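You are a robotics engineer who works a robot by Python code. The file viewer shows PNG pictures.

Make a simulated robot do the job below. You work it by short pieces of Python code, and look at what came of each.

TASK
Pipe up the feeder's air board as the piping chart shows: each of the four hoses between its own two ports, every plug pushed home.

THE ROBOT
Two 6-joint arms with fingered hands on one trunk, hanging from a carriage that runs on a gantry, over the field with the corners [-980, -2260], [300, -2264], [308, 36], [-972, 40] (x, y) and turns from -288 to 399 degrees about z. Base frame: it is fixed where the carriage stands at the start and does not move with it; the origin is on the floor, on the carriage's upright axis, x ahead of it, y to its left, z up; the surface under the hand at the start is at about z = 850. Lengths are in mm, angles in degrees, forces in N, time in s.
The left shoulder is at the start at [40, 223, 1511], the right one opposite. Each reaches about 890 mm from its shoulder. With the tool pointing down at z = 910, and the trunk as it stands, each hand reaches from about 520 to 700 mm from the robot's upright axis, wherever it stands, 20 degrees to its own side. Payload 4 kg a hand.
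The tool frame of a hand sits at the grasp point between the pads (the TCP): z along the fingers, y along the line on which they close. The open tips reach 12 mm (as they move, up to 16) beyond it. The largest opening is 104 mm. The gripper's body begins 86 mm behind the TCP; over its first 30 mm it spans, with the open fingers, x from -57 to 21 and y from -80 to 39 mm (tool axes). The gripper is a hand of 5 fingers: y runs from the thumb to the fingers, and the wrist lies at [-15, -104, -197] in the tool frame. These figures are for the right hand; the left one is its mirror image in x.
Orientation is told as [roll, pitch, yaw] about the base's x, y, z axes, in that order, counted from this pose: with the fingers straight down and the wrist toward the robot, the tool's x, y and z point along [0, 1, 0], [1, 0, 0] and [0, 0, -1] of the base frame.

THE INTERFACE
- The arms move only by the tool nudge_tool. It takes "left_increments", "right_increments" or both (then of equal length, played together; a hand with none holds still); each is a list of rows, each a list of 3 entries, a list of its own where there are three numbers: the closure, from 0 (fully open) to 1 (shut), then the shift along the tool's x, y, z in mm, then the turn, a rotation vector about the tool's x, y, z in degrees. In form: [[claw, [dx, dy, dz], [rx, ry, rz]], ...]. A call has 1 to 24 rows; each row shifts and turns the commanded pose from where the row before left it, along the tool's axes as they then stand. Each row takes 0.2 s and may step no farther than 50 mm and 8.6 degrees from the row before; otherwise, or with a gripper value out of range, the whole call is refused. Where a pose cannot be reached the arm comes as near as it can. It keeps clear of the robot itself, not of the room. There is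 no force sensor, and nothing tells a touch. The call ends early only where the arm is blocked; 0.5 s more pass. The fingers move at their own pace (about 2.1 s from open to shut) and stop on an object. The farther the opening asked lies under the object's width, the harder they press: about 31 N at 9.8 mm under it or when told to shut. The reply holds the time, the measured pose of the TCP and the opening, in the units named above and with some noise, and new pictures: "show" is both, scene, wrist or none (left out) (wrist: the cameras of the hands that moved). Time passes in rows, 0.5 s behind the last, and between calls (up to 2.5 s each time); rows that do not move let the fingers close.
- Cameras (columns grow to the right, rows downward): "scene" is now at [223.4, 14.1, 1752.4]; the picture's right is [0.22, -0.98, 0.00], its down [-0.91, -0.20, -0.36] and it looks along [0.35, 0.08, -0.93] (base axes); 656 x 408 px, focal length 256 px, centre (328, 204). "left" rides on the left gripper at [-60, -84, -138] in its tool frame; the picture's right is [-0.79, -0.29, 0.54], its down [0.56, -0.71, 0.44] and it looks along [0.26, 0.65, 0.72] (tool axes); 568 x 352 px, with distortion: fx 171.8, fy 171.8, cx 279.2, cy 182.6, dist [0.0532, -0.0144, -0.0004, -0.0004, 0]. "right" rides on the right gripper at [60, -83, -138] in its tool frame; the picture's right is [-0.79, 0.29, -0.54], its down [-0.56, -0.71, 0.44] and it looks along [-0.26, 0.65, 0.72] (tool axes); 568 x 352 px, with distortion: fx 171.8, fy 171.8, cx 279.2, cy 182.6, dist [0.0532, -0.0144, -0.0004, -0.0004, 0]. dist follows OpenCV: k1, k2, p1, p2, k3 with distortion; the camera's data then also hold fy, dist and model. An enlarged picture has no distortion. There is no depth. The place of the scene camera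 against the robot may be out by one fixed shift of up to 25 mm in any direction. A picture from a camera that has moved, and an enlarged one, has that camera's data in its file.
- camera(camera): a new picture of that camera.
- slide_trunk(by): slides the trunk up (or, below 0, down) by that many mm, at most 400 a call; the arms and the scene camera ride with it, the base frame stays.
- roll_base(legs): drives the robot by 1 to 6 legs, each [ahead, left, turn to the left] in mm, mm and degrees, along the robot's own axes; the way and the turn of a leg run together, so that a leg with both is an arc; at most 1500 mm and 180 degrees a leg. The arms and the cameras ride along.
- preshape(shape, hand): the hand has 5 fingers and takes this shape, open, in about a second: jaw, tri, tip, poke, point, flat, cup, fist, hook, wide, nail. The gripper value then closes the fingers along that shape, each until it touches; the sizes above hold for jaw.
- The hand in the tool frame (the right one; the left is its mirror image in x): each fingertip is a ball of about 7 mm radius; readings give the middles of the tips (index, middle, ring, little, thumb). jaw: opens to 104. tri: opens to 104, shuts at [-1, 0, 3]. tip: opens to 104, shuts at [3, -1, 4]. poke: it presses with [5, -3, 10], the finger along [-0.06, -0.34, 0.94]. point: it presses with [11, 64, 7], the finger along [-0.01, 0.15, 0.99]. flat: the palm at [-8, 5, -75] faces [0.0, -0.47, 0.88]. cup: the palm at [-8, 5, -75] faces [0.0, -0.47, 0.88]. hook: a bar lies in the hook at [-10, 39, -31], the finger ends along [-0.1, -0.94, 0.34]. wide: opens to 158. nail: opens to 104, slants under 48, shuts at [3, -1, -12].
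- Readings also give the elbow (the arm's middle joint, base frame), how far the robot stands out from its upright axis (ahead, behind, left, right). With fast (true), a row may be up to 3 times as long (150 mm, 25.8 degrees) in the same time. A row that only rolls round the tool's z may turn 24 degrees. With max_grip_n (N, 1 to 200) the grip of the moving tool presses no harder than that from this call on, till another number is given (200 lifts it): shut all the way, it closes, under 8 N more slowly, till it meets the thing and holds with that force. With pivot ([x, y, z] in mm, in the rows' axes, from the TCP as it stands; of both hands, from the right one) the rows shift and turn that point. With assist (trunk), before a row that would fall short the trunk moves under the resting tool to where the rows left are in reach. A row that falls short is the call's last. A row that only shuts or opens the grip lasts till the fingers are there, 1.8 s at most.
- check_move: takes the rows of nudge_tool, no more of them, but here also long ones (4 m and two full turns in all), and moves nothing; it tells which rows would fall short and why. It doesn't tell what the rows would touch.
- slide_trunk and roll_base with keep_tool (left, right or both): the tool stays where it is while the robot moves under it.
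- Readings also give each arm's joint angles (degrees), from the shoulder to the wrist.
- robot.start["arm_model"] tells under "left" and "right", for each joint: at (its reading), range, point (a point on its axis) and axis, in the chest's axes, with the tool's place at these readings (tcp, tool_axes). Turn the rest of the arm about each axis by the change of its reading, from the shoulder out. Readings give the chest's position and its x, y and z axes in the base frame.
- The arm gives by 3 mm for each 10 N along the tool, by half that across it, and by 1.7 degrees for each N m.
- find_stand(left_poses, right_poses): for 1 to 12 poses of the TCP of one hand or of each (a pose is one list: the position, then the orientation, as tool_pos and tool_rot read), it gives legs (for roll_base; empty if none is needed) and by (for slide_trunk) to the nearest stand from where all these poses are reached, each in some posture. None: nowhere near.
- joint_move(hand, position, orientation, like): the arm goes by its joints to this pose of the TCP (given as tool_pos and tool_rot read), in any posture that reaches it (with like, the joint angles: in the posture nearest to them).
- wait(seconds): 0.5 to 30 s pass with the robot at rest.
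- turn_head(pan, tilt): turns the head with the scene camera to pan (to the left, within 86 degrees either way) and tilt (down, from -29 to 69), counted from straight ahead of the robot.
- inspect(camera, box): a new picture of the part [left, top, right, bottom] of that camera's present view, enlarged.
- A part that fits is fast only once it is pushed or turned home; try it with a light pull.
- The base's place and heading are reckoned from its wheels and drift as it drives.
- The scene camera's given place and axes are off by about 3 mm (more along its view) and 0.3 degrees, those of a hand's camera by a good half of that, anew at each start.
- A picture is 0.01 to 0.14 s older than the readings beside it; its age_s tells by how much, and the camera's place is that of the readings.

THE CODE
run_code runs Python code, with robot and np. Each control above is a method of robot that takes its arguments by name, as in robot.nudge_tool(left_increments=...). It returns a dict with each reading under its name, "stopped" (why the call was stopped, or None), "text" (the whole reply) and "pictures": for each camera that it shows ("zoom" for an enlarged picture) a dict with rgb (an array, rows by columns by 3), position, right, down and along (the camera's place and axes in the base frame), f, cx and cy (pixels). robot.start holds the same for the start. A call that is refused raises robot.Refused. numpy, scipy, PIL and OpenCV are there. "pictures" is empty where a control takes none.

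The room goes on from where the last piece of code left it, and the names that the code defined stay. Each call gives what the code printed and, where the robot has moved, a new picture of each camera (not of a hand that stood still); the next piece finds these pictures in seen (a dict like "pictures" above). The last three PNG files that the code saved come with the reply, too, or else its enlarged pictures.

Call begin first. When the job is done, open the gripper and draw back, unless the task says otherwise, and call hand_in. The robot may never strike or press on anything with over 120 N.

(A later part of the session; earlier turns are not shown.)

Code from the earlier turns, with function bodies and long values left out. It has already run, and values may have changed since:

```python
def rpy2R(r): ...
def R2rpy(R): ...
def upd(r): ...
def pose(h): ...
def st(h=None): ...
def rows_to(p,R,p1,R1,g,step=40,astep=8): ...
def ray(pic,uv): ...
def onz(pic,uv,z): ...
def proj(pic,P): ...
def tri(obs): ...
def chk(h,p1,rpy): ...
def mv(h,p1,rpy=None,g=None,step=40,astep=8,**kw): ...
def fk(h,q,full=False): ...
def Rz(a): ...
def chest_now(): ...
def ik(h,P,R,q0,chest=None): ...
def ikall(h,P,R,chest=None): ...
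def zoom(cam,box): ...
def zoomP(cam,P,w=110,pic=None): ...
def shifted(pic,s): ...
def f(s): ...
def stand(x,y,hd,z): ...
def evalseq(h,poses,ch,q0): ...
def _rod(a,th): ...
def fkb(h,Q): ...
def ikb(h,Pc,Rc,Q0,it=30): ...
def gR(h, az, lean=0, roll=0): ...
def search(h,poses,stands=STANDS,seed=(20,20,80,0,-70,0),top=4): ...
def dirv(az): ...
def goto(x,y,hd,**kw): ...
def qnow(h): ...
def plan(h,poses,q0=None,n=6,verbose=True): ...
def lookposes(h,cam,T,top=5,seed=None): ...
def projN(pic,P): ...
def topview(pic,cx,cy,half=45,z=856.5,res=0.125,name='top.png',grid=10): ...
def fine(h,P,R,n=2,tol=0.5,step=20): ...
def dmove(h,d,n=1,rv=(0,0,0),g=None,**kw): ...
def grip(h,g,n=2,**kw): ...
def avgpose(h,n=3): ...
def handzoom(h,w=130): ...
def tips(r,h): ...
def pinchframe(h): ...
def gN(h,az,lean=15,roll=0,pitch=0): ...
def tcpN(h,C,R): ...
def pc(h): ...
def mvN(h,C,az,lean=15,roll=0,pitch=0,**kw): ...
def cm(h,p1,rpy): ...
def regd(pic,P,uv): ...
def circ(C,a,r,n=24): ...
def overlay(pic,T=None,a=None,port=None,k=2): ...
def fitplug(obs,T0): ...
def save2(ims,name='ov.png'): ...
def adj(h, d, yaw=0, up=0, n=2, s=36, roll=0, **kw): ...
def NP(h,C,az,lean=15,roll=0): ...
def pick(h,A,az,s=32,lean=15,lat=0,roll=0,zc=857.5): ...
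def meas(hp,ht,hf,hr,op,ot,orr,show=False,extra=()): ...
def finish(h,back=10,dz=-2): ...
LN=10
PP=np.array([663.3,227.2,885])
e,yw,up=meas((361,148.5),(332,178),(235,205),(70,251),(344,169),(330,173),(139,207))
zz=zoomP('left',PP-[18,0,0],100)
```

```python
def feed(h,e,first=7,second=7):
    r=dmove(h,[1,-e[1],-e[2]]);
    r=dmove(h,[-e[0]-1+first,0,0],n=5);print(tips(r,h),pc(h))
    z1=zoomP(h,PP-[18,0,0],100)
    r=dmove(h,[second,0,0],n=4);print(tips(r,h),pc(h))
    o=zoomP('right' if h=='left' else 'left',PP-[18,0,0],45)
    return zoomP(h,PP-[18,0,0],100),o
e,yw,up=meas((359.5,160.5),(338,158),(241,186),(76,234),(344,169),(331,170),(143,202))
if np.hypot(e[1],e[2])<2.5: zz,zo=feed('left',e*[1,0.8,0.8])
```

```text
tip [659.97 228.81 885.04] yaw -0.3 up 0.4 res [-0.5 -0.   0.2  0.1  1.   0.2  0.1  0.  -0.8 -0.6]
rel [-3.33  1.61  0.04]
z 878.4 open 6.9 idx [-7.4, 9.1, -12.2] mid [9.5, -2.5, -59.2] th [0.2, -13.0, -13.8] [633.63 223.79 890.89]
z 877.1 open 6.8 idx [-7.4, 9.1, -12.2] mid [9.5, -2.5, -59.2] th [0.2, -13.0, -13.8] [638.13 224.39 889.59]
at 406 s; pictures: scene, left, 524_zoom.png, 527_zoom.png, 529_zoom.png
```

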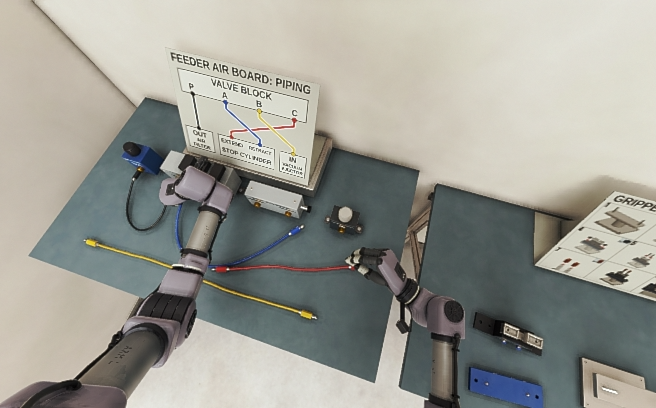

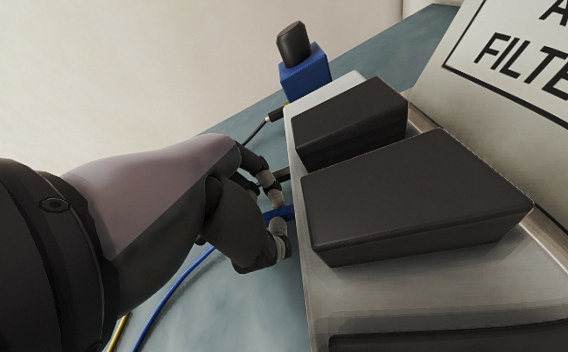

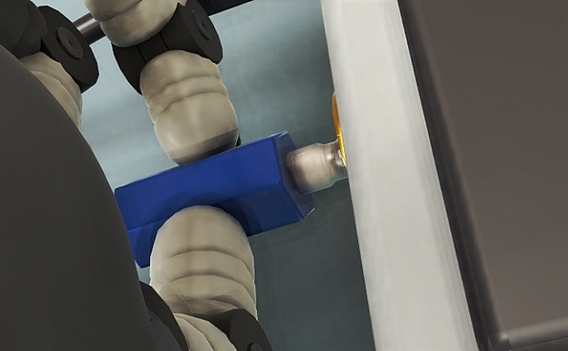

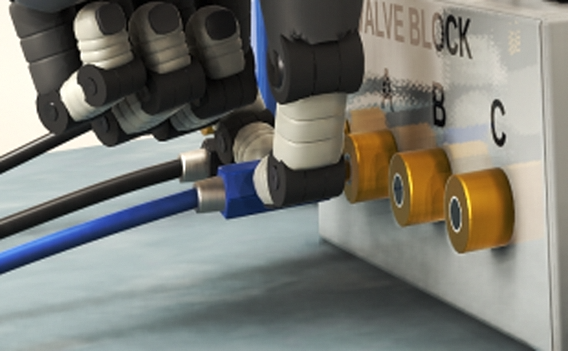

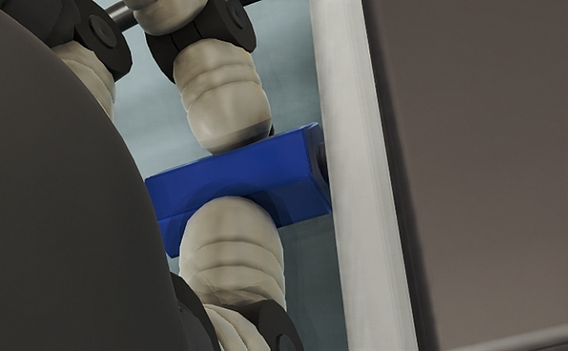

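```python
def slideback(h,back=26.5,dz=-5.5,g=0.80):
    r=grip(h,g,n=2,max_grip_n=200)
    r=dmove(h,[-back,0,dz],n=6);print(tips(r,h),pc(h))
    o=zoomP('right' if h=='left' else 'left',PP-[30,0,0],45)
    return zoomP(h,PP-[30,0,0],110),o
zz,zo=slideback('left')
```

```text
open 21.2 [[-7.1, 16.4, -11.6], [10.0, -3.7, -47.6]] [-0.1, -18.0, -12.6]
z 873.2 open 21.2 idx [-7.1, 16.4, -11.6] mid [10.0, -3.7, -47.6] th [-0.1, -18.0, -12.6] [617.47 224.58 885.7 ]
at 412 s; pictures: scene, left, 534_zoom.png, 536_zoom.png
```

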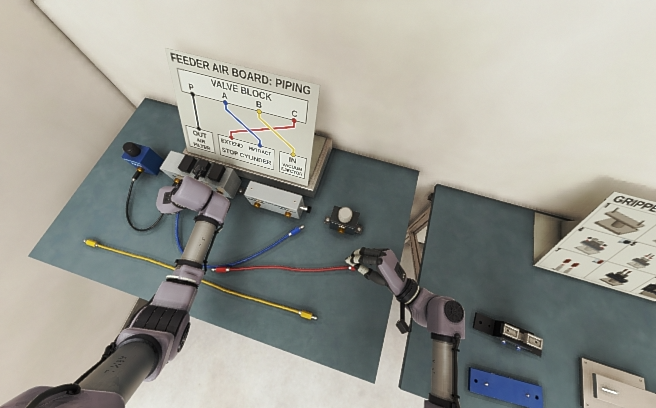

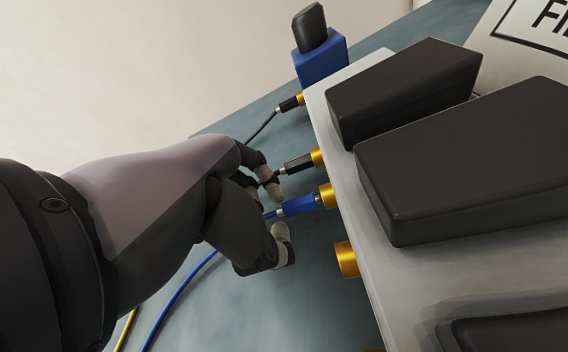

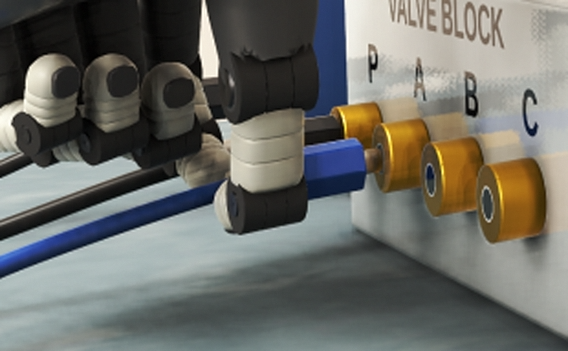

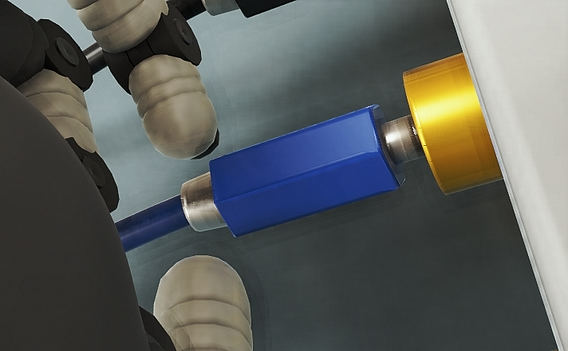

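```python
def pushhome(h,up=3.5,dy=0,pre=None):
    if pre is not None: dmove(h,pre)
    r=grip(h,1.0,n=3,max_grip_n=12);print(tips(r,h),pc(h))
    r=grip(h,1.0,n=2,max_grip_n=25)
    r=dmove(h,[2,dy,up],n=2);print(tips(r,h),pc(h))
    z1=zoomP(h,PP-[25,0,0],110)
    r=dmove(h,[8,0,1.5],n=4);print(tips(r,h),pc(h))
    r=dmove(h,[7,0,1.0],n=4);print(tips(r,h),pc(h))
    o=zoomP('right' if h=='left' else 'left',PP-[25,0,0],45)
    return zoomP(h,PP-[25,0,0],110),o
zz,zo=pushhome('left',up=3.0,pre=[-1.5,0,0])
```

```text
open 0.0 [[-6.4, 4.6, -11.2], [9.0, -2.9, -57.9]] [-0.5, -10.7, -11.5]
z 870.8 open 0.0 idx [-6.4, 4.6, -11.2] mid [9.0, -2.9, -57.9] th [-0.5, -10.7, -11.5] [613.99 223.2  883.3 ]
open 0.0 [[-6.4, 4.6, -11.2], [10.2, -2.0, -59.0]] [-1.6, -9.8, -13.1]
z 874.0 open 0.0 idx [-6.4, 4.6, -11.2] mid [10.2, -2.0, -59.0] th [-1.6, -9.8, -13.1] [615.36 221.8  886.51]
z 873.1 open 0.0 idx [-5.9, 4.9, -11.9] mid [10.2, -2.0, -59.0] th [0.3, -10.5, -13.1] [618.77 222.03 885.59]
z 873.9 open 0.0 idx [-5.9, 4.9, -11.9] mid [10.2, -2.0, -59.0] th [0.3, -10.5, -13.1] [622.6  223.64 886.39]
at 422 s; pictures: scene, right, left, 543_zoom.png, 547_zoom.png, 549_zoom.png
```

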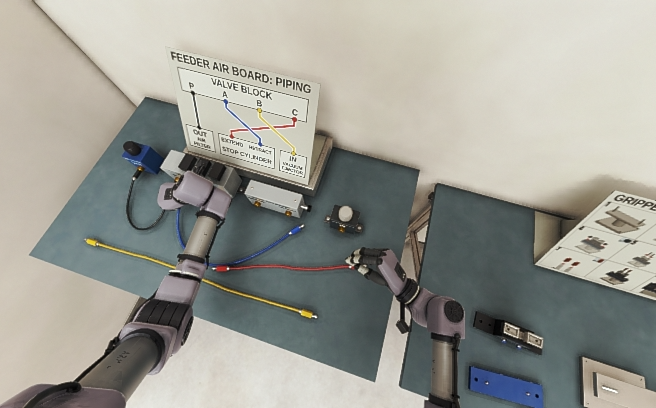

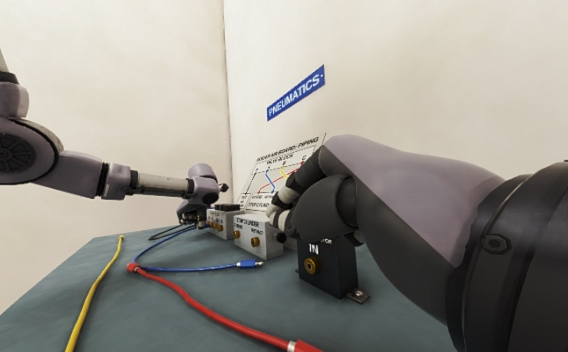

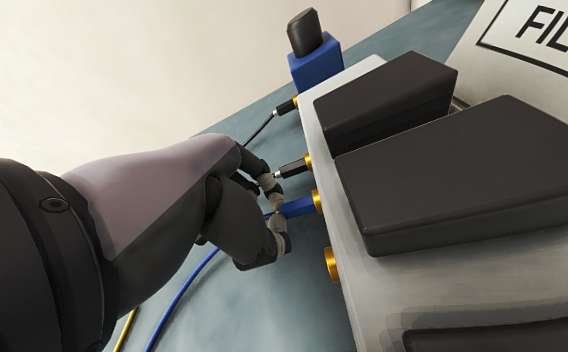

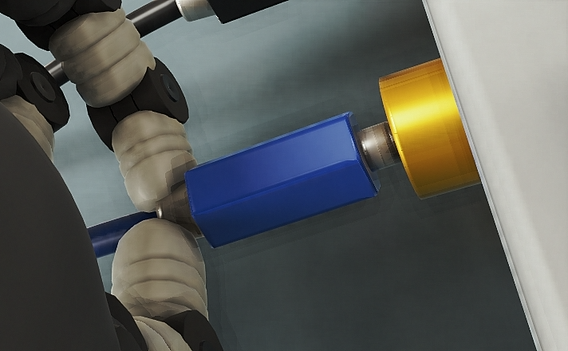

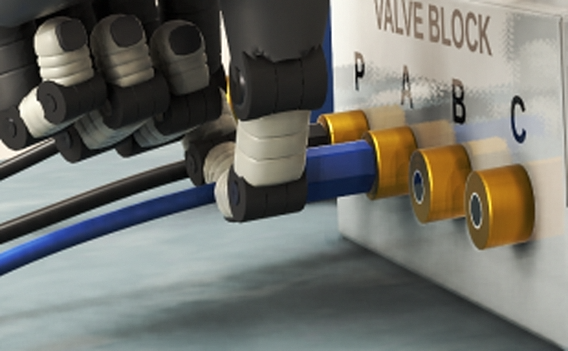

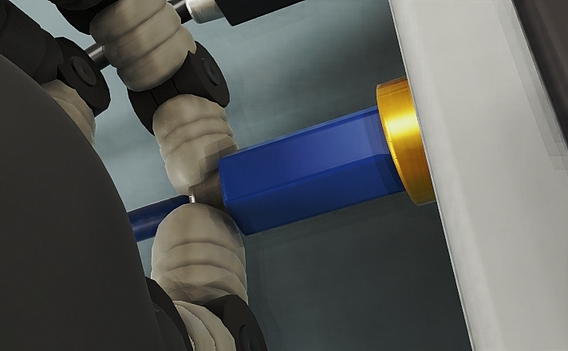

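```python
zz=finish('left')
r=mvN('left',[520,330,980],10,LN)
zs=zoomP('scene',[500,-20,857],200)
```

```text
z 874.9 open 0.0 idx [-5.9, 4.9, -11.9] mid [10.2, -2.0, -59.0] th [0.3, -10.5, -13.1] [622.61 223.39 887.39]
open 0.0 [[-5.2, 5.2, -11.5], [10.2, -2.0, -59.0]] [0.3, -10.2, -12.2]
z 876.7 open 0.0 idx [-5.2, 5.2, -11.5] mid [10.2, -2.0, -59.0] th [0.2, -10.9, -12.4] [620.13 222.17 889.21]
open 25.1 [[-7.6, 19.2, -12.2], [10.5, -3.6, -46.2]] [-0.2, -21.3, -12.8]
z 919.2 open 25.2 idx [-7.6, 19.2, -12.2] mid [10.5, -3.6, -46.2] th [-0.2, -21.3, -12.8] [607.06 222.52 931.71]
at 432 s; pictures: scene, right, left, 555_zoom.png, 559_zoom.png, 562_zoom.png
```

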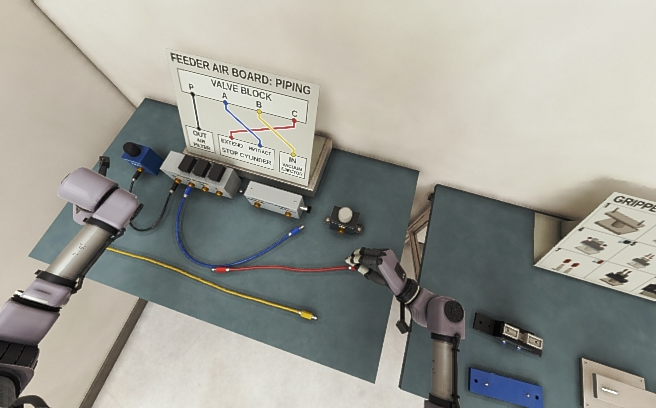

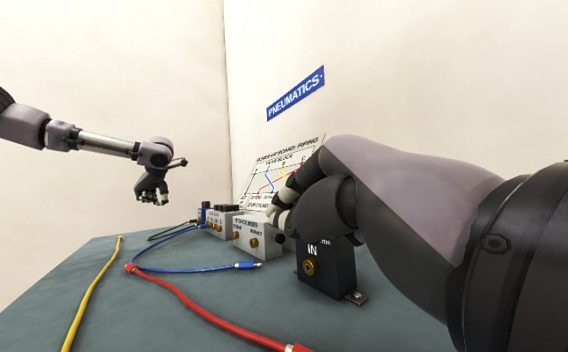

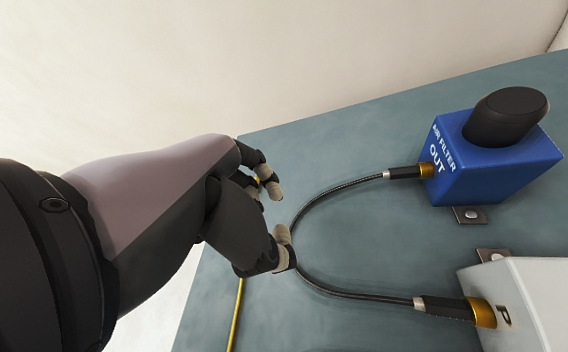

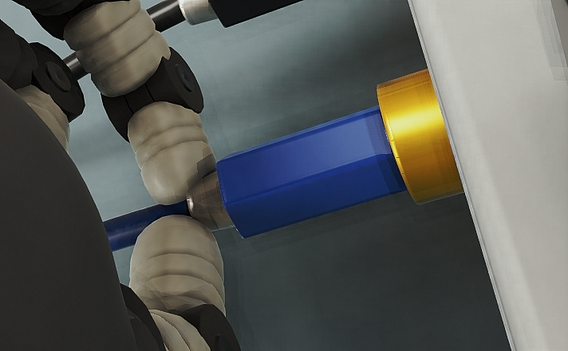

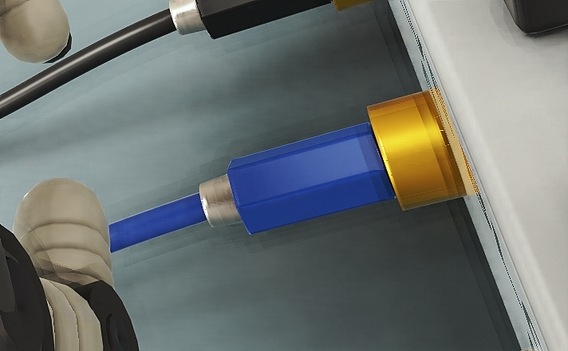

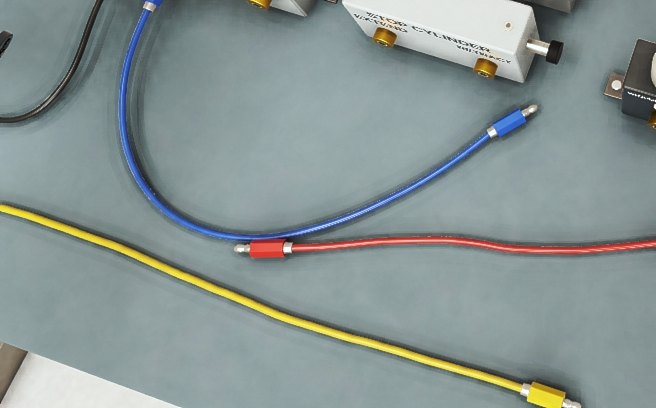

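```python
ST=np.array([(x,y,hd,z) for x in (150,200,250,290) for y in (-250,-300,-350,-400,-450) for hd in (0,10,20,30,40) for z in (1250,1300,1350,1405)],float)
M,QS=search('left',[NP('left',[648,177,885],0,10,-8),NP('left',[580,177,885],0,10,-8),NP('left',[520,380,940],20,10),NP('left',[404,444,900],90,10),NP('left',[404,444,858],90,10)],ST,top=12)
```

```text
[ 290. -300.   10. 1405.] 9.0 [[2, 2, 84, -41, -81, 104], [-9, 5, 95, -39, -82, 105], [-9, 43, 92, 9, -92, 122], [10, 45, 53, 27, -103, 163], [19, 40, 34, 18, -93, 158]]
    [ 290. -350.   20. 1300.] 7.1 [[14, -2, 89, -42, -87, 86], [4, 2, 102, -38, -90, 84], [17, 36, 86, -1, -101, 99], [40, 38, 36, 2, -108, 146], [51, 35, 11, -6, -91, 147]]
    [ 250. -250.   20. 1405.] 7.1 [[13, -14, 67, -57, -75, 104], [2, -13, 82, -56, -75, 99], [13, 17, 82, -19, -94, 104], [27, 27, 48, 4, -108, 160], [33, 25, 31, 0, -96, 159]]
    [ 250. -300.   20. 1350.] 7.0 [[16, -9, 75, -51, -81, 95], [5, -7, 90, -49, -82, 90], [18, 24, 82, -13, -98, 100], [36, 31, 40, 1, -108, 153], [45, 29, 18, -4, -94, 154]]
    [ 200. -250.   10. 1405.] 6.4 [[16, -5, 66, -49, -80, 109], [4, -5, 81, -48, -82, 105], [9, 26, 82, -9, -97, 113], [22, 35, 50, 16, -108, 166], [29, 32, 31, 10, -96, 163]]
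    [ 200. -300.   10. 1350.] 6.2 [[17, 0, 74, -43, -86, 100], [6, 2, 89, -41, -88, 98], [12, 35, 83, -2, -100, 110], [30, 40, 41, 13, -109, 158], [44, 36, 13, 3, -91, 155]]
    [ 250. -350.   10. 1300.] 4.7 [[12, 9, 90, -34, -94, 93], [1, 14, 104, -30, -97, 94], [3, 52, 91, 17, -100, 115], [28, 49, 43, 18, -110, 153], [36, 44, 26, 10, -99, 150]]
    [ 290. -250.   20. 1405.] 4.4 [[7, -13, 76, -57, -75, 101], [-4, -12, 89, -55, -74, 98], [6, 21, 89, -15, -95, 106], [18, 31, 59, 10, -111, 161], [23, 28, 46, 6, -101, 160]]
    [ 200. -300.   20. 1300.] 4.2 [[25, -11, 71, -52, -85, 92], [15, -10, 87, -50, -87, 87], [29, 20, 76, -18, -101, 95], [47, 29, 33, -5, -111, 152], [56, 27, 9, -9, -95, 154]]
    [ 250. -350.   20. 1250.] 3.4 [[23, -3, 86, -44, -92, 82], [13, 0, 100, -41, -95, 79], [28, 32, 82, -7, -106, 93], [50, 36, 33, -5, -112, 145], [56, 34, 14, -9, -99, 147]]
    [ 290. -350.   10. 1300.] 3.3 [[5, 12, 98, -31, -96, 93], [-7, 17, 111, -26, -98, 97], [-16, 68, 99, 33, -92, 131], [13, 55, 56, 32, -112, 158], [19, 50, 44, 24, -105, 154]]
    [ 290. -300.   20. 1350.] 3.0 [[10, -8, 84, -50, -81, 92], [-1, -6, 97, -47, -82, 89], [11, 29, 89, -7, -99, 103], [26, 36, 52, 9, -112, 155], [30, 33, 40, 5, -103, 154]]
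at 432 s; pictures: none, as the robot has not moved
```

```python
m=plan('left',[NP('left',[409,440,905],45,LN),NP('left',[409,440,860],45,LN),NP('left',[437,440,860],45,LN)])
r=mvN('left',[409,436,905],45,LN,step=30,g=0.62);print(pc('left'),tips(r,'left'))
zz=zoomP('left',[404,455,857],130)
topview(zz,404,450,half=45)
```

```text
plan [406.68 439.5  892.06] [ -3.  50.  60.  22. -83. 133.] margin 26.5 elbow [ 248.  140. 1185.] wrist [ 466.  351. 1089.]
  plan [406.68 439.5  847.06] [  6.  44.  45.  14. -74. 129.] margin 33.6 elbow [ 287.  117. 1162.] wrist [ 466.  351. 1044.]
  plan [434.68 439.5  847.06] [ 15.  41.  36.   8. -72. 127.] margin 33.6 elbow [ 329.  109. 1164.] wrist [ 494.  351. 1044.]
[408.86 438.12 904.65] z 891.7 open 38.9 idx [-7.8, 26.5, -12.2] mid [10.5, -3.6, -46.2] th [0.3, -27.9, -12.8]
at 435 s; pictures: scene, left, top.png
```

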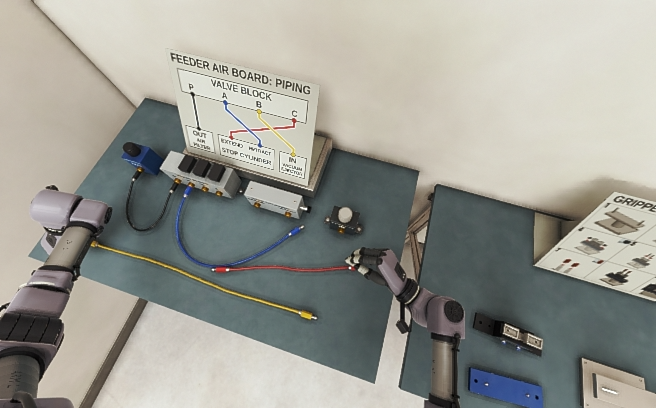

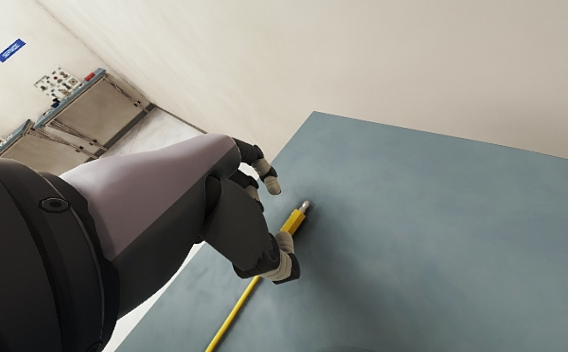

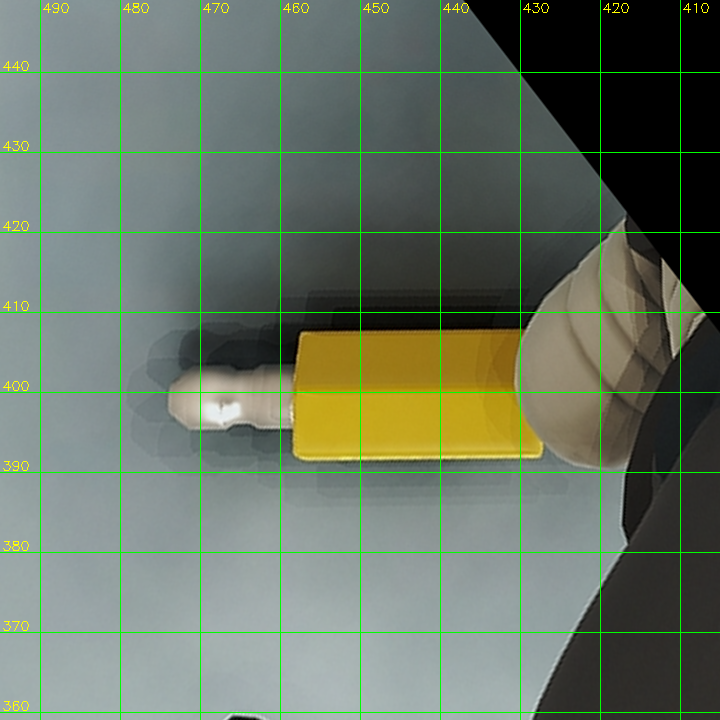

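```python
r=mvN('left',[403,437.5,875],45,LN,step=12)
r=dmove('left',np.array([403,437.5,861.5])-pc('left'),n=3);print(pc('left'))
zz1=zoomP('left',[404,450,857],130)
r=dmove('left',[31,0,0],n=8);print(pc('left'))
zz2=zoomP('left',[420,450,857],130)
r=dmove('left',[-3,3,0]);r=dmove('left',[-5,0,40],n=3)
zz=zoomP('left',[420,450,857],130)
topview(zz,420,448,half=45)
```

```text
[402.39 437.75 860.23]
[432.91 436.84 861.63]
at 445 s; pictures: scene, left, top.png
```

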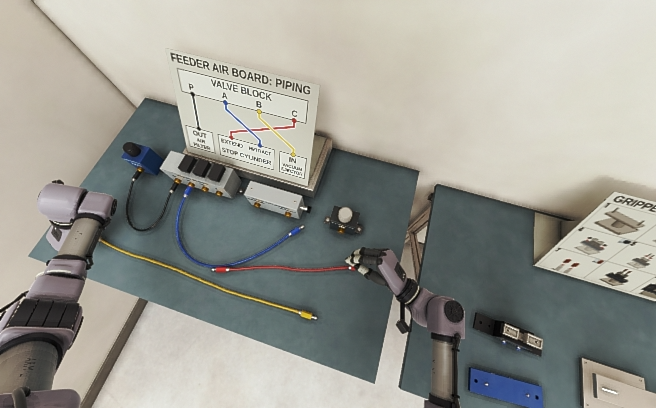

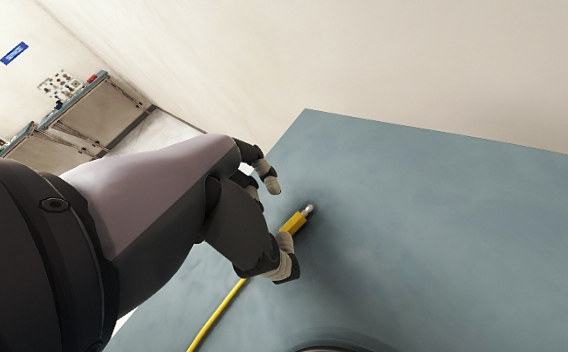

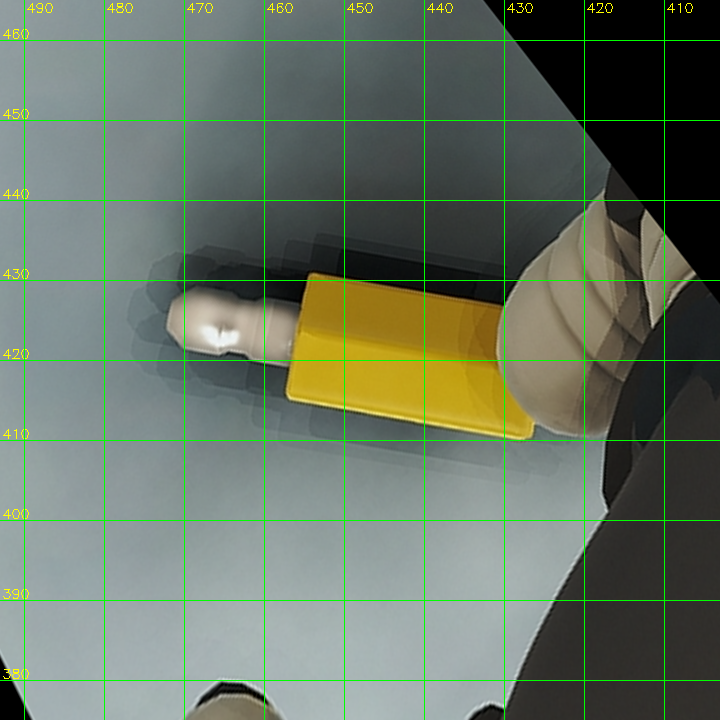

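```python
r=mvN('left',[422,436,875],45,LN,step=12)
r=dmove('left',np.array([422,436,861.5])-pc('left'),n=3);print(pc('left'))
r=dmove('left',[35,-5,0],n=7);r=dmove('left',[30,-12,0],n=7);print(pc('left'))
r=dmove('left',[-4,3,0]);r=dmove('left',[-8,0,40],n=3)
zz=zoomP('left',[472,432,857],130)
topview(zz,472,432,half=45)
```

```text
[420.69 435.81 862.05]
[485.09 417.51 862.55]
at 455 s; pictures: scene, left, top.png
```

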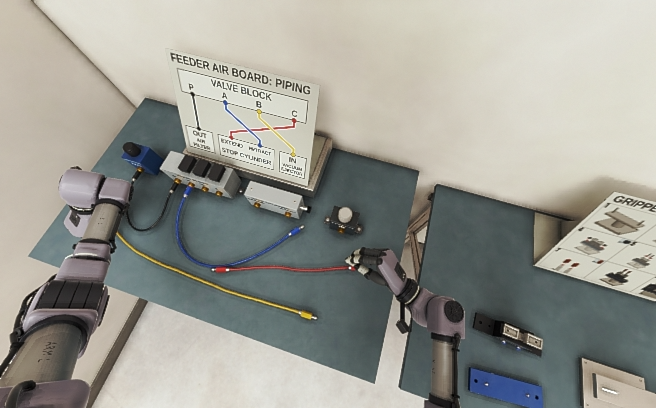

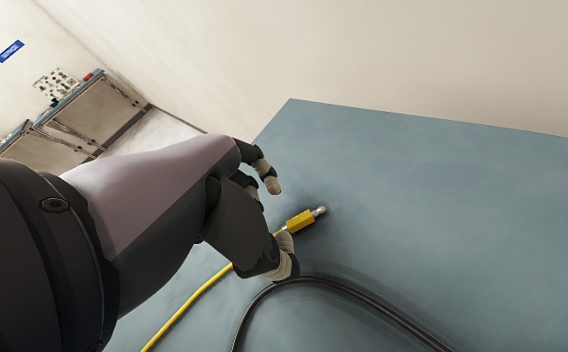

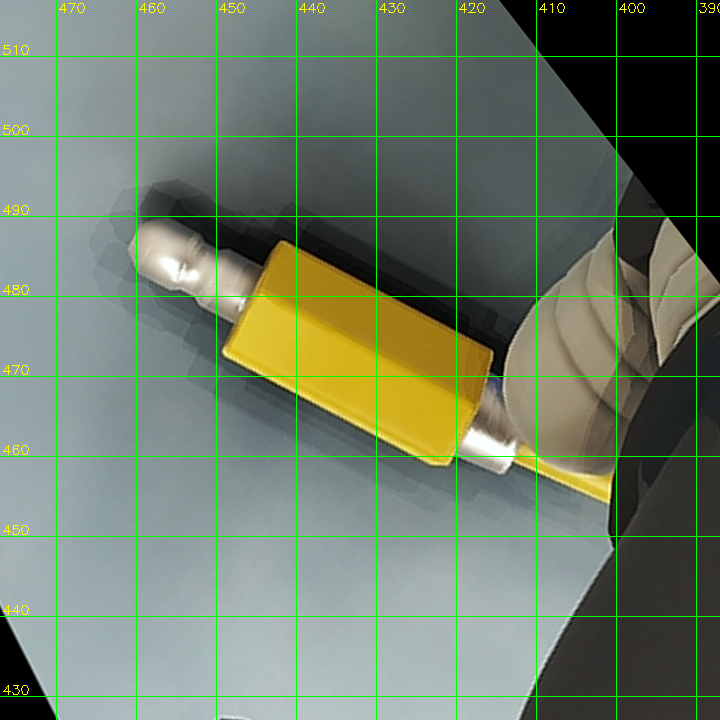

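```python
pic=seen['left']
print([onz(pic,u,856).round(0) for u in [(255,303),(275,286),(310,280),(350,297)]])
A=np.array([487.3,460.3,856.7]);az=62;C=A-33*dirv(az)
m=plan('left',[NP('left',[C[0],C[1],890],az,LN),NP('left',[C[0],C[1],858],az,LN),NP('left',[500,420,940],40,LN),NP('left',[580,320,950],10,LN),NP('left',[590,177,940],0,LN,-8),NP('left',[645,177,885],0,LN,-8)])
if m>8:
    r=mvN('left',[C[0],C[1],900],az,LN,g=0.75)
    zz=pick('left',A,az,s=33,lean=LN,lat=2.5)
```

```text
[array([483., 341., 856.]), array([490., 366., 856.]), array([515., 392., 856.]), array([547., 404., 856.])]
  plan [469.73 430.   877.06] [ 37.  39.  14.  -0. -76. 135.] margin -3.8 elbow [ 428.  106. 1219.] wrist [ 550.  360. 1075.]
  plan [469.73 430.   845.06] [ 26.  37.  28.   5. -81. 136.] margin -33.6 elbow [ 434.   95. 1212.] wrist [ 548.  340. 1047.]
  plan [497.64 419.7  927.06] [ 90.  50.   2. -39. -64. 122.] margin -662.8 elbow [ 447.  159. 1392.] wrist [ 575.  445. 1370.]
  plan [577.81 320.92 937.06] [  5.  38.  81.   2. -89. 110.] margin -517.4 elbow [ 285.   89. 1137.] wrist [ 576.  215. 1134.]
  plan [588.   180.08 927.36] [ -2.  17.  95. -26. -91. 104.] margin 22.8 elbow [ 264.  -24. 1076.] wrist [ 568.   49. 1108.]
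  plan [643.   180.08 872.36] [  9.  12.  74. -32. -80. 108.] margin 25.4 elbow [ 326.  -46. 1078.] wrist [ 623.   49. 1053.]
at 455 s; pictures: none, as the robot has not moved
```

```python
ST=np.array([(x,y,hd,z) for x in (230,260,290) for y in (-220,-260,-300,-340) for hd in (0,5,10) for z in (1350,1405,1450)],float)
M,QS=search('left',[NP('left',[648,177,885],0,10,-8),NP('left',[590,177,940],0,10,-8),NP('left',[580,320,950],10,10),NP('left',[500,420,940],40,10),NP('left',[C[0],C[1],900],az,10),NP('left',[C[0],C[1],858],az,10)],ST,top=8)
```

```text
[ 290. -300.    5. 1450.] 24.4 [[-1, 7, 78, -38, -78, 113], [-12, 10, 99, -34, -87, 109], [-10, 36, 91, 0, -88, 119], [-8, 46, 75, 17, -89, 138], [4, 41, 55, 17, -90, 148], [13, 36, 37, 10, -79, 144]]
    [ 290. -300.   10. 1450.] 24.3 [[3, 2, 74, -42, -75, 110], [-8, 5, 96, -39, -83, 103], [-1, 28, 87, -7, -87, 110], [3, 38, 70, 6, -91, 130], [14, 35, 48, 7, -89, 143], [24, 31, 26, 0, -76, 142]]
    [ 290. -340.   10. 1405.] 22.8 [[3, 8, 82, -36, -80, 104], [-6, 12, 102, -31, -90, 100], [0, 36, 89, 1, -90, 109], [5, 44, 69, 11, -92, 127], [18, 40, 46, 8, -91, 138], [28, 36, 25, 1, -78, 137]]
    [ 290. -340.    5. 1405.] 21.9 [[-2, 13, 86, -30, -83, 108], [-13, 19, 106, -25, -93, 107], [-11, 46, 94, 11, -89, 120], [-8, 54, 75, 25, -90, 137], [6, 47, 53, 20, -92, 143], [15, 41, 36, 12, -82, 140]]
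    [ 260. -300.    0. 1450.] 21.8 [[-1, 11, 77, -33, -80, 116], [-13, 14, 98, -29, -90, 113], [-13, 40, 91, 6, -87, 124], [-12, 50, 74, 23, -88, 143], [1, 44, 53, 22, -89, 150], [13, 39, 32, 14, -78, 145]]
    [ 230. -260.    5. 1450.] 19.6 [[8, 1, 68, -44, -78, 115], [-3, 2, 91, -42, -87, 106], [2, 25, 85, -10, -91, 113], [3, 37, 72, 6, -95, 135], [12, 35, 53, 9, -95, 149], [19, 31, 35, 3, -83, 147]]
    [ 260. -260.   10. 1450.] 19.5 [[7, -3, 70, -48, -75, 112], [-4, -3, 92, -46, -83, 103], [3, 21, 86, -15, -90, 108], [5, 33, 73, 1, -95, 131], [13, 31, 54, 4, -95, 146], [20, 28, 38, -1, -84, 146]]
    [ 230. -260.   10. 1450.] 19.5 [[12, -3, 63, -49, -75, 113], [1, -3, 87, -47, -83, 103], [8, 18, 80, -17, -89, 107], [12, 30, 66, -3, -94, 129], [21, 29, 46, -1, -92, 145], [30, 26, 23, -6, -78, 145]]
at 455 s; pictures: none, as the robot has not moved
```

```python
r=dmove('left',[-40,-40,40],n=3)
r=upd(robot.slide_trunk(by=45))
r=dmove('right',[-50,-30,10],n=3);st()
r=goto(285,-295,5)
m=plan('left',[NP('left',[C[0]-3,C[1]-5,902],az,LN)])
if m>5: r=mvN('left',[C[0]-3,C[1]-5,902],az,LN,g=0.75,step=25)
zz=zoomP('left',[472,432,857],130)
topview(zz,472,432,half=45)
```

```text
left [432.2, 380.8, 974.2] [-9.7, 2.8, 150.3] open 39.1 J [-12.6, 54.3, 0.0, 82.1, 27.7, -94.5, 145.4] elb [213.7, 150.0, 1248.4]
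right [519.6, -364.7, 1030.3] [57.8, -46.2, 23.9] open 0.0 J [-27.1, 9.1, 0.0, 112.6, 110.3, -59.7, -64.0] elb [167.1, -632.5, 1133.5]
base [232.0, -348.7, 5.0] chest [231.0, -350.2, 1451.9] t 460.4
left [483.2, 434.2, 973.6] [-9.7, 2.8, 150.3] open 39.1 J [-12.6, 54.3, 0.0, 82.1, 27.6, -94.5, 145.4] elb [265.3, 205.0, 1248.2]
right [573.2, -313.3, 1029.7] [58.0, -46.1, 23.8] open 0.0 J [-27.0, 9.2, 0.0, 112.4, 110.5, -59.8, -64.1] elb [222.5, -582.6, 1138.3]
base [281.7, -293.8, 5.0] chest [283.1, -297.3, 1451.7] t 461.8
  plan [466.73 425.   889.06] [  3.  41.  57.  17. -91. 149.] margin 20.2 elbow [ 329.  156. 1193.] wrist [ 550.  358. 1086.]
at 464 s; pictures: scene, right, left, top.png
```

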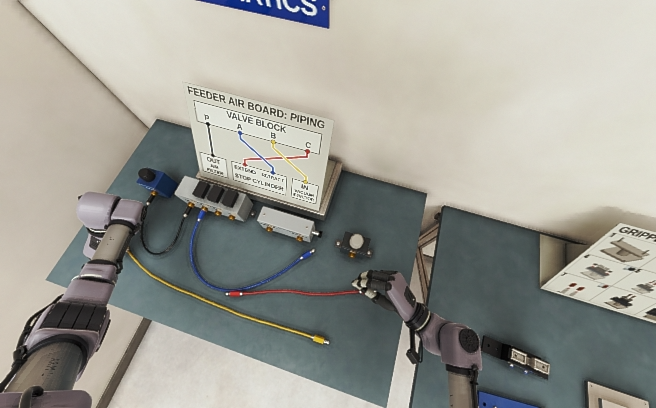

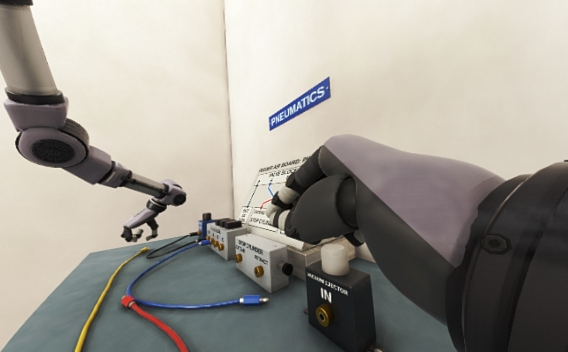

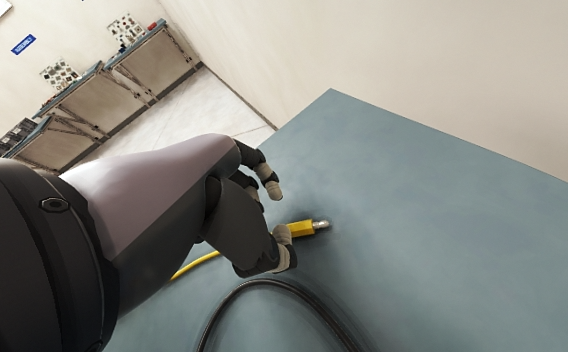

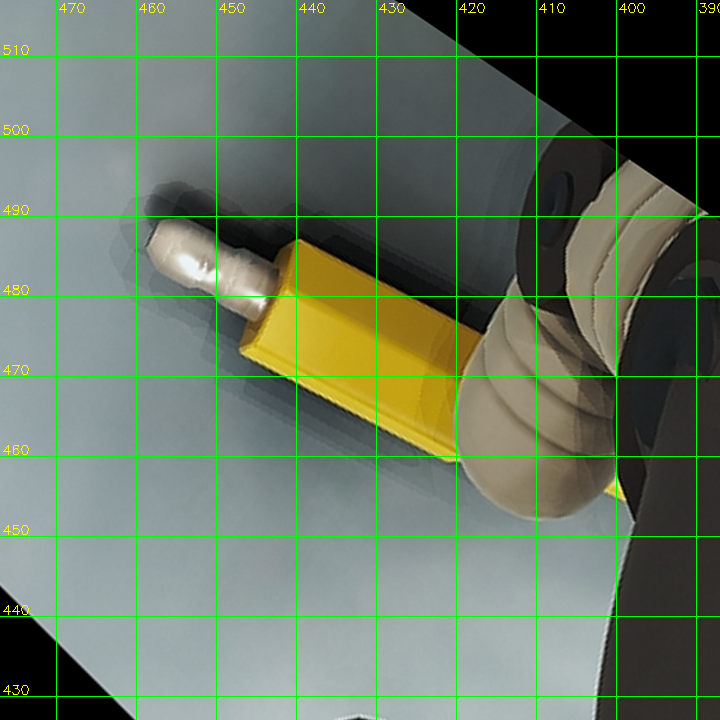

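```python
A=np.array([487.5,458,856.7]);az=62
zz=pick('left',A,az,s=33,lean=LN,lat=1.5)
```

```text
[469.9  428.99 865.55]
[469.81 429.26 856.65]
open 11.8 [[-7.0, 10.5, -12.3], [10.1, -3.9, -51.5]] [-1.3, -15.1, -13.1]
z 843.7 open 11.8 idx [-7.0, 10.5, -12.3] mid [10.1, -3.9, -51.5] th [-1.3, -15.1, -13.1] [469.81 429.06 856.65]
z 867.9 open 10.6 idx [-7.2, 9.9, -12.8] mid [9.5, -1.7, -57.2] th [0.9, -14.8, -13.0]
open 8.6 [[-7.2, 10.4, -11.7], [9.5, -1.7, -57.2]] [0.9, -14.8, -13.0]
z 867.8 open 8.6 idx [-7.2, 10.4, -11.7] mid [9.5, -1.7, -57.2] th [0.9, -14.8, -13.0]
at 473 s; pictures: scene, left, 601_zoom.png, 606_zoom.png
```

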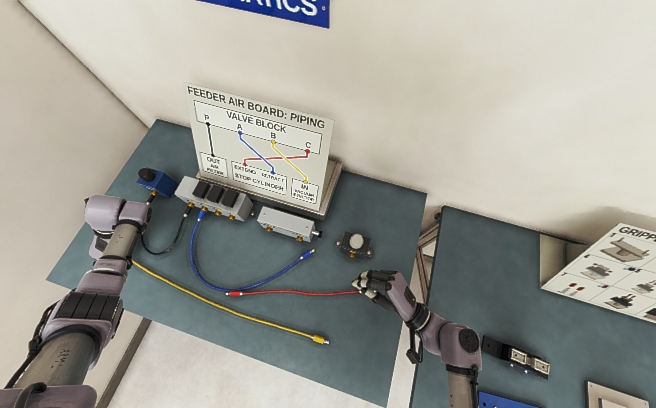

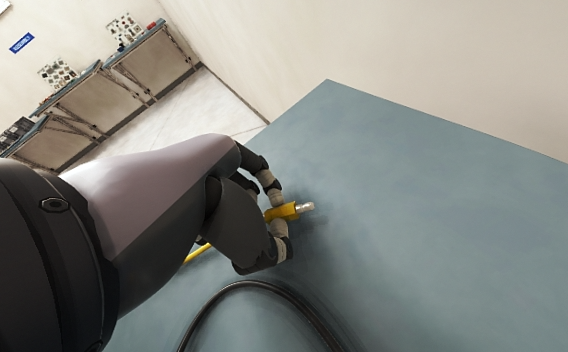

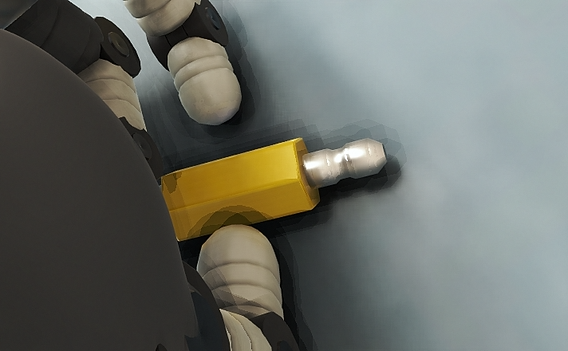

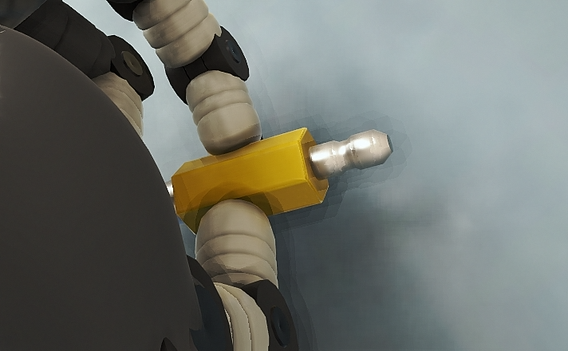

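```python
r=grip('left',1.0,n=2,max_grip_n=18)
r=mvN('left',[480,425,915],50,LN,step=12,astep=4)
r=mvN('left',[560,370,920],20,LN,step=12,astep=4)
r=mvN('left',[590,280,920],3,LN,step=12,astep=4);print(tips(r,'left'))
zz=zoomP('left',pc('left')+[12,0,0],130)
```

```text
open 8.6 [[-7.1, 8.7, -12.8], [9.2, -1.8, -57.4]] [0.5, -14.3, -13.1]
z 907.7 open 7.6 idx [-6.4, 9.4, -10.8] mid [10.4, -2.8, -58.9] th [0.5, -14.3, -13.1]
at 482 s; pictures: scene, left, 613_zoom.png
```

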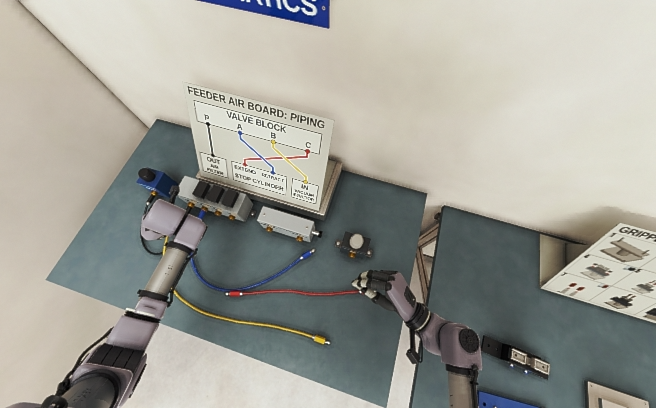

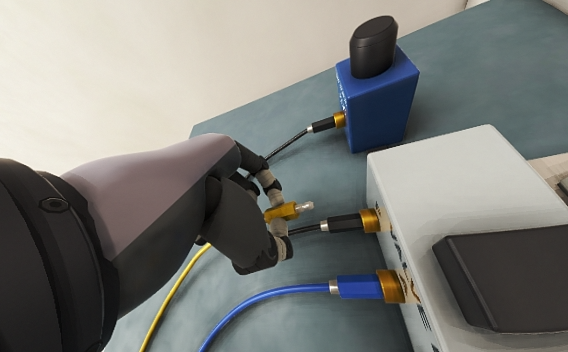

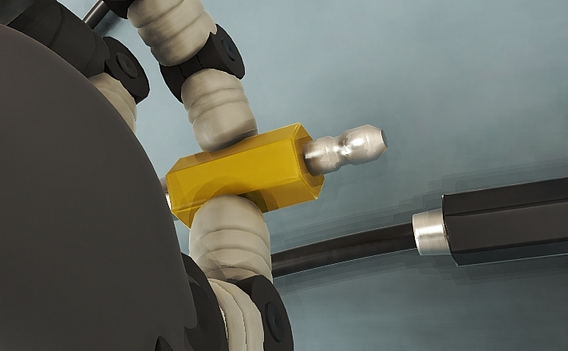

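```python
r=mvN('left',[600,177,918],0,LN,-8,step=12,astep=4)
r=mvN('left',[603,176,887],0,LN,-8,step=10,astep=4);print(tips(r,'left'),pc('left'))
if cm('right',[580,-300,975],[58,-46,24]): r=mv('right',[580,-300,975],[58,-46,24],step=20)
PP=np.array([663.3,177,885])
zo=zoomP('right',PP-[30,0,0],55)
zz=zoomP('left',PP-[28,0,0],120)
```

```text
z 874.2 open 8.2 idx [-7.0, 9.9, -12.1] mid [10.4, -2.8, -58.9] th [-0.8, -14.3, -12.9] [601.87 174.26 886.85]
every row is in reach
at 489 s; pictures: scene, right, left, 620_zoom.png, 622_zoom.png
```

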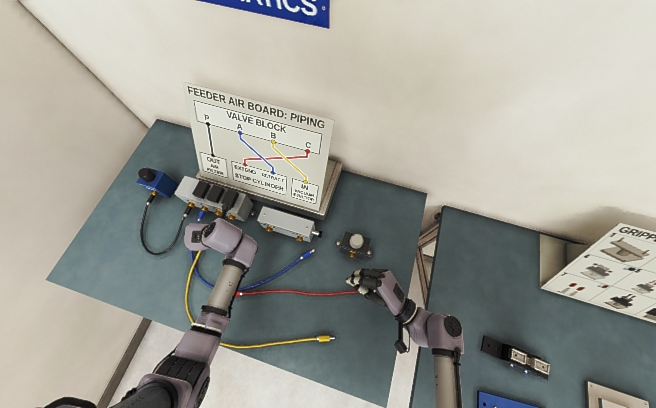

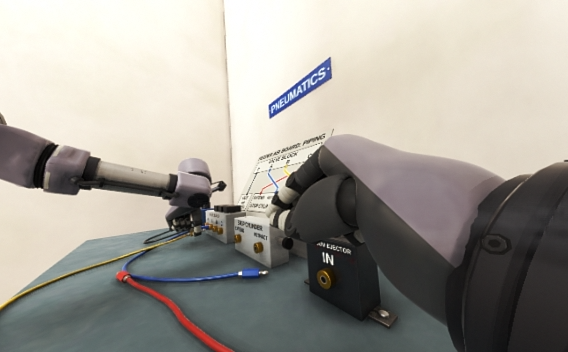

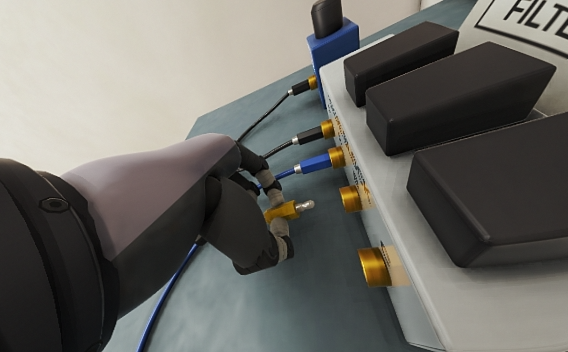

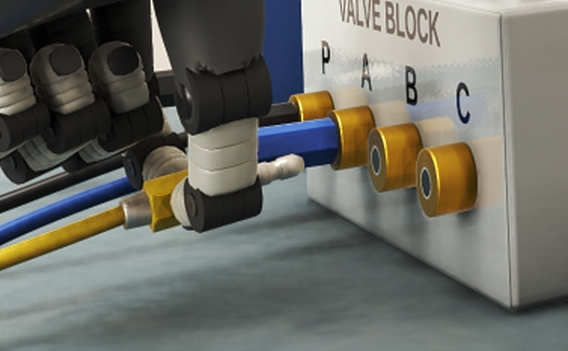

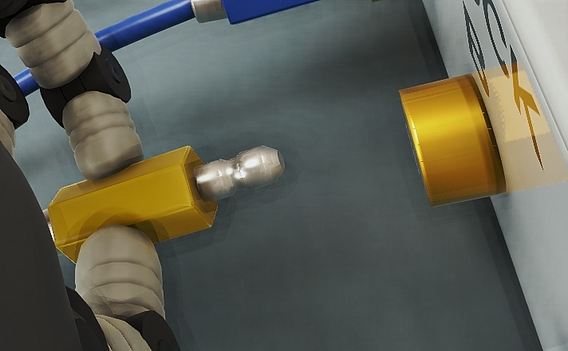

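```python
e,yw,up=meas((415.5,148),(280,160),(201,184),(62,226),(376,159),(302,163),(124,215),show=True)
```

```text
tip [640.29 179.11 887.47] yaw 1.1 up 6.6 res [ 0.1 -0.1 -0.4  0.3  1.2  0.2 -0.4 -0.  -0.6 -0.6]
rel [-23.01   2.11   2.47]
at 489 s; pictures: ov.png
```

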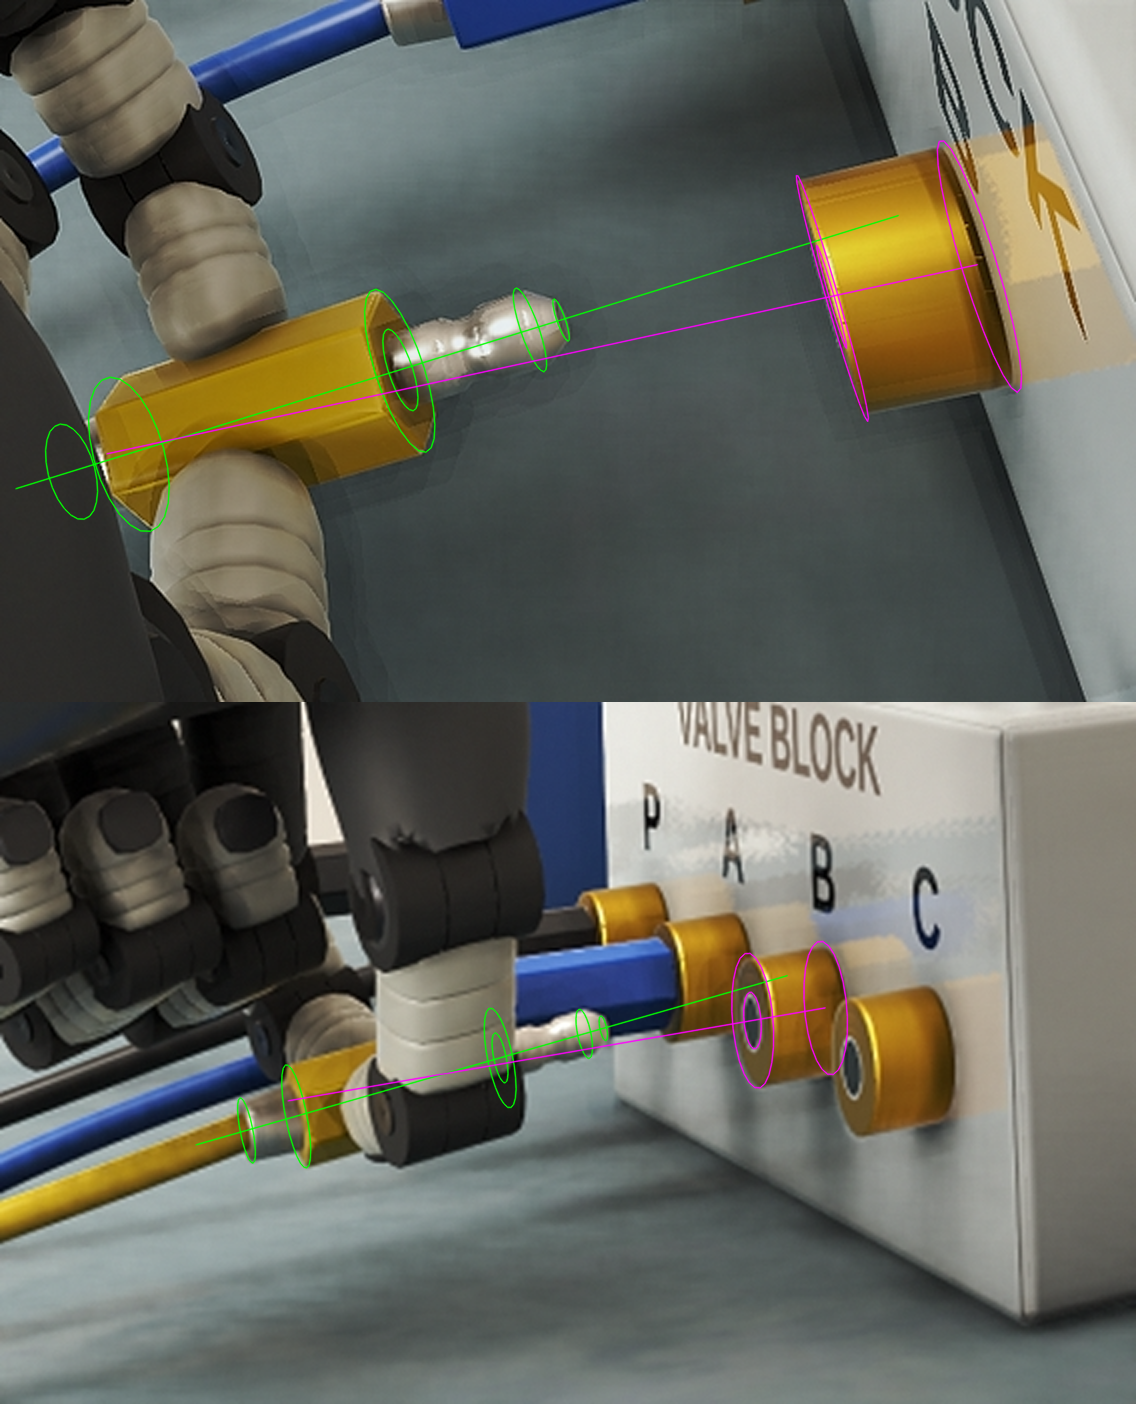

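```python
r=adj('left',[-e[0]-5,-e[1]*0.7,-e[2]],yaw=-yw*0.8,up=-5.0,n=5,s=35);print(pc('left'))
zo=zoomP('right',PP-[18,0,0],48)
zz=zoomP('left',PP-[18,0,0],100)
```

```text
[620.25 174.37 885.44]
at 493 s; pictures: scene, left, 626_zoom.png, 628_zoom.png
```

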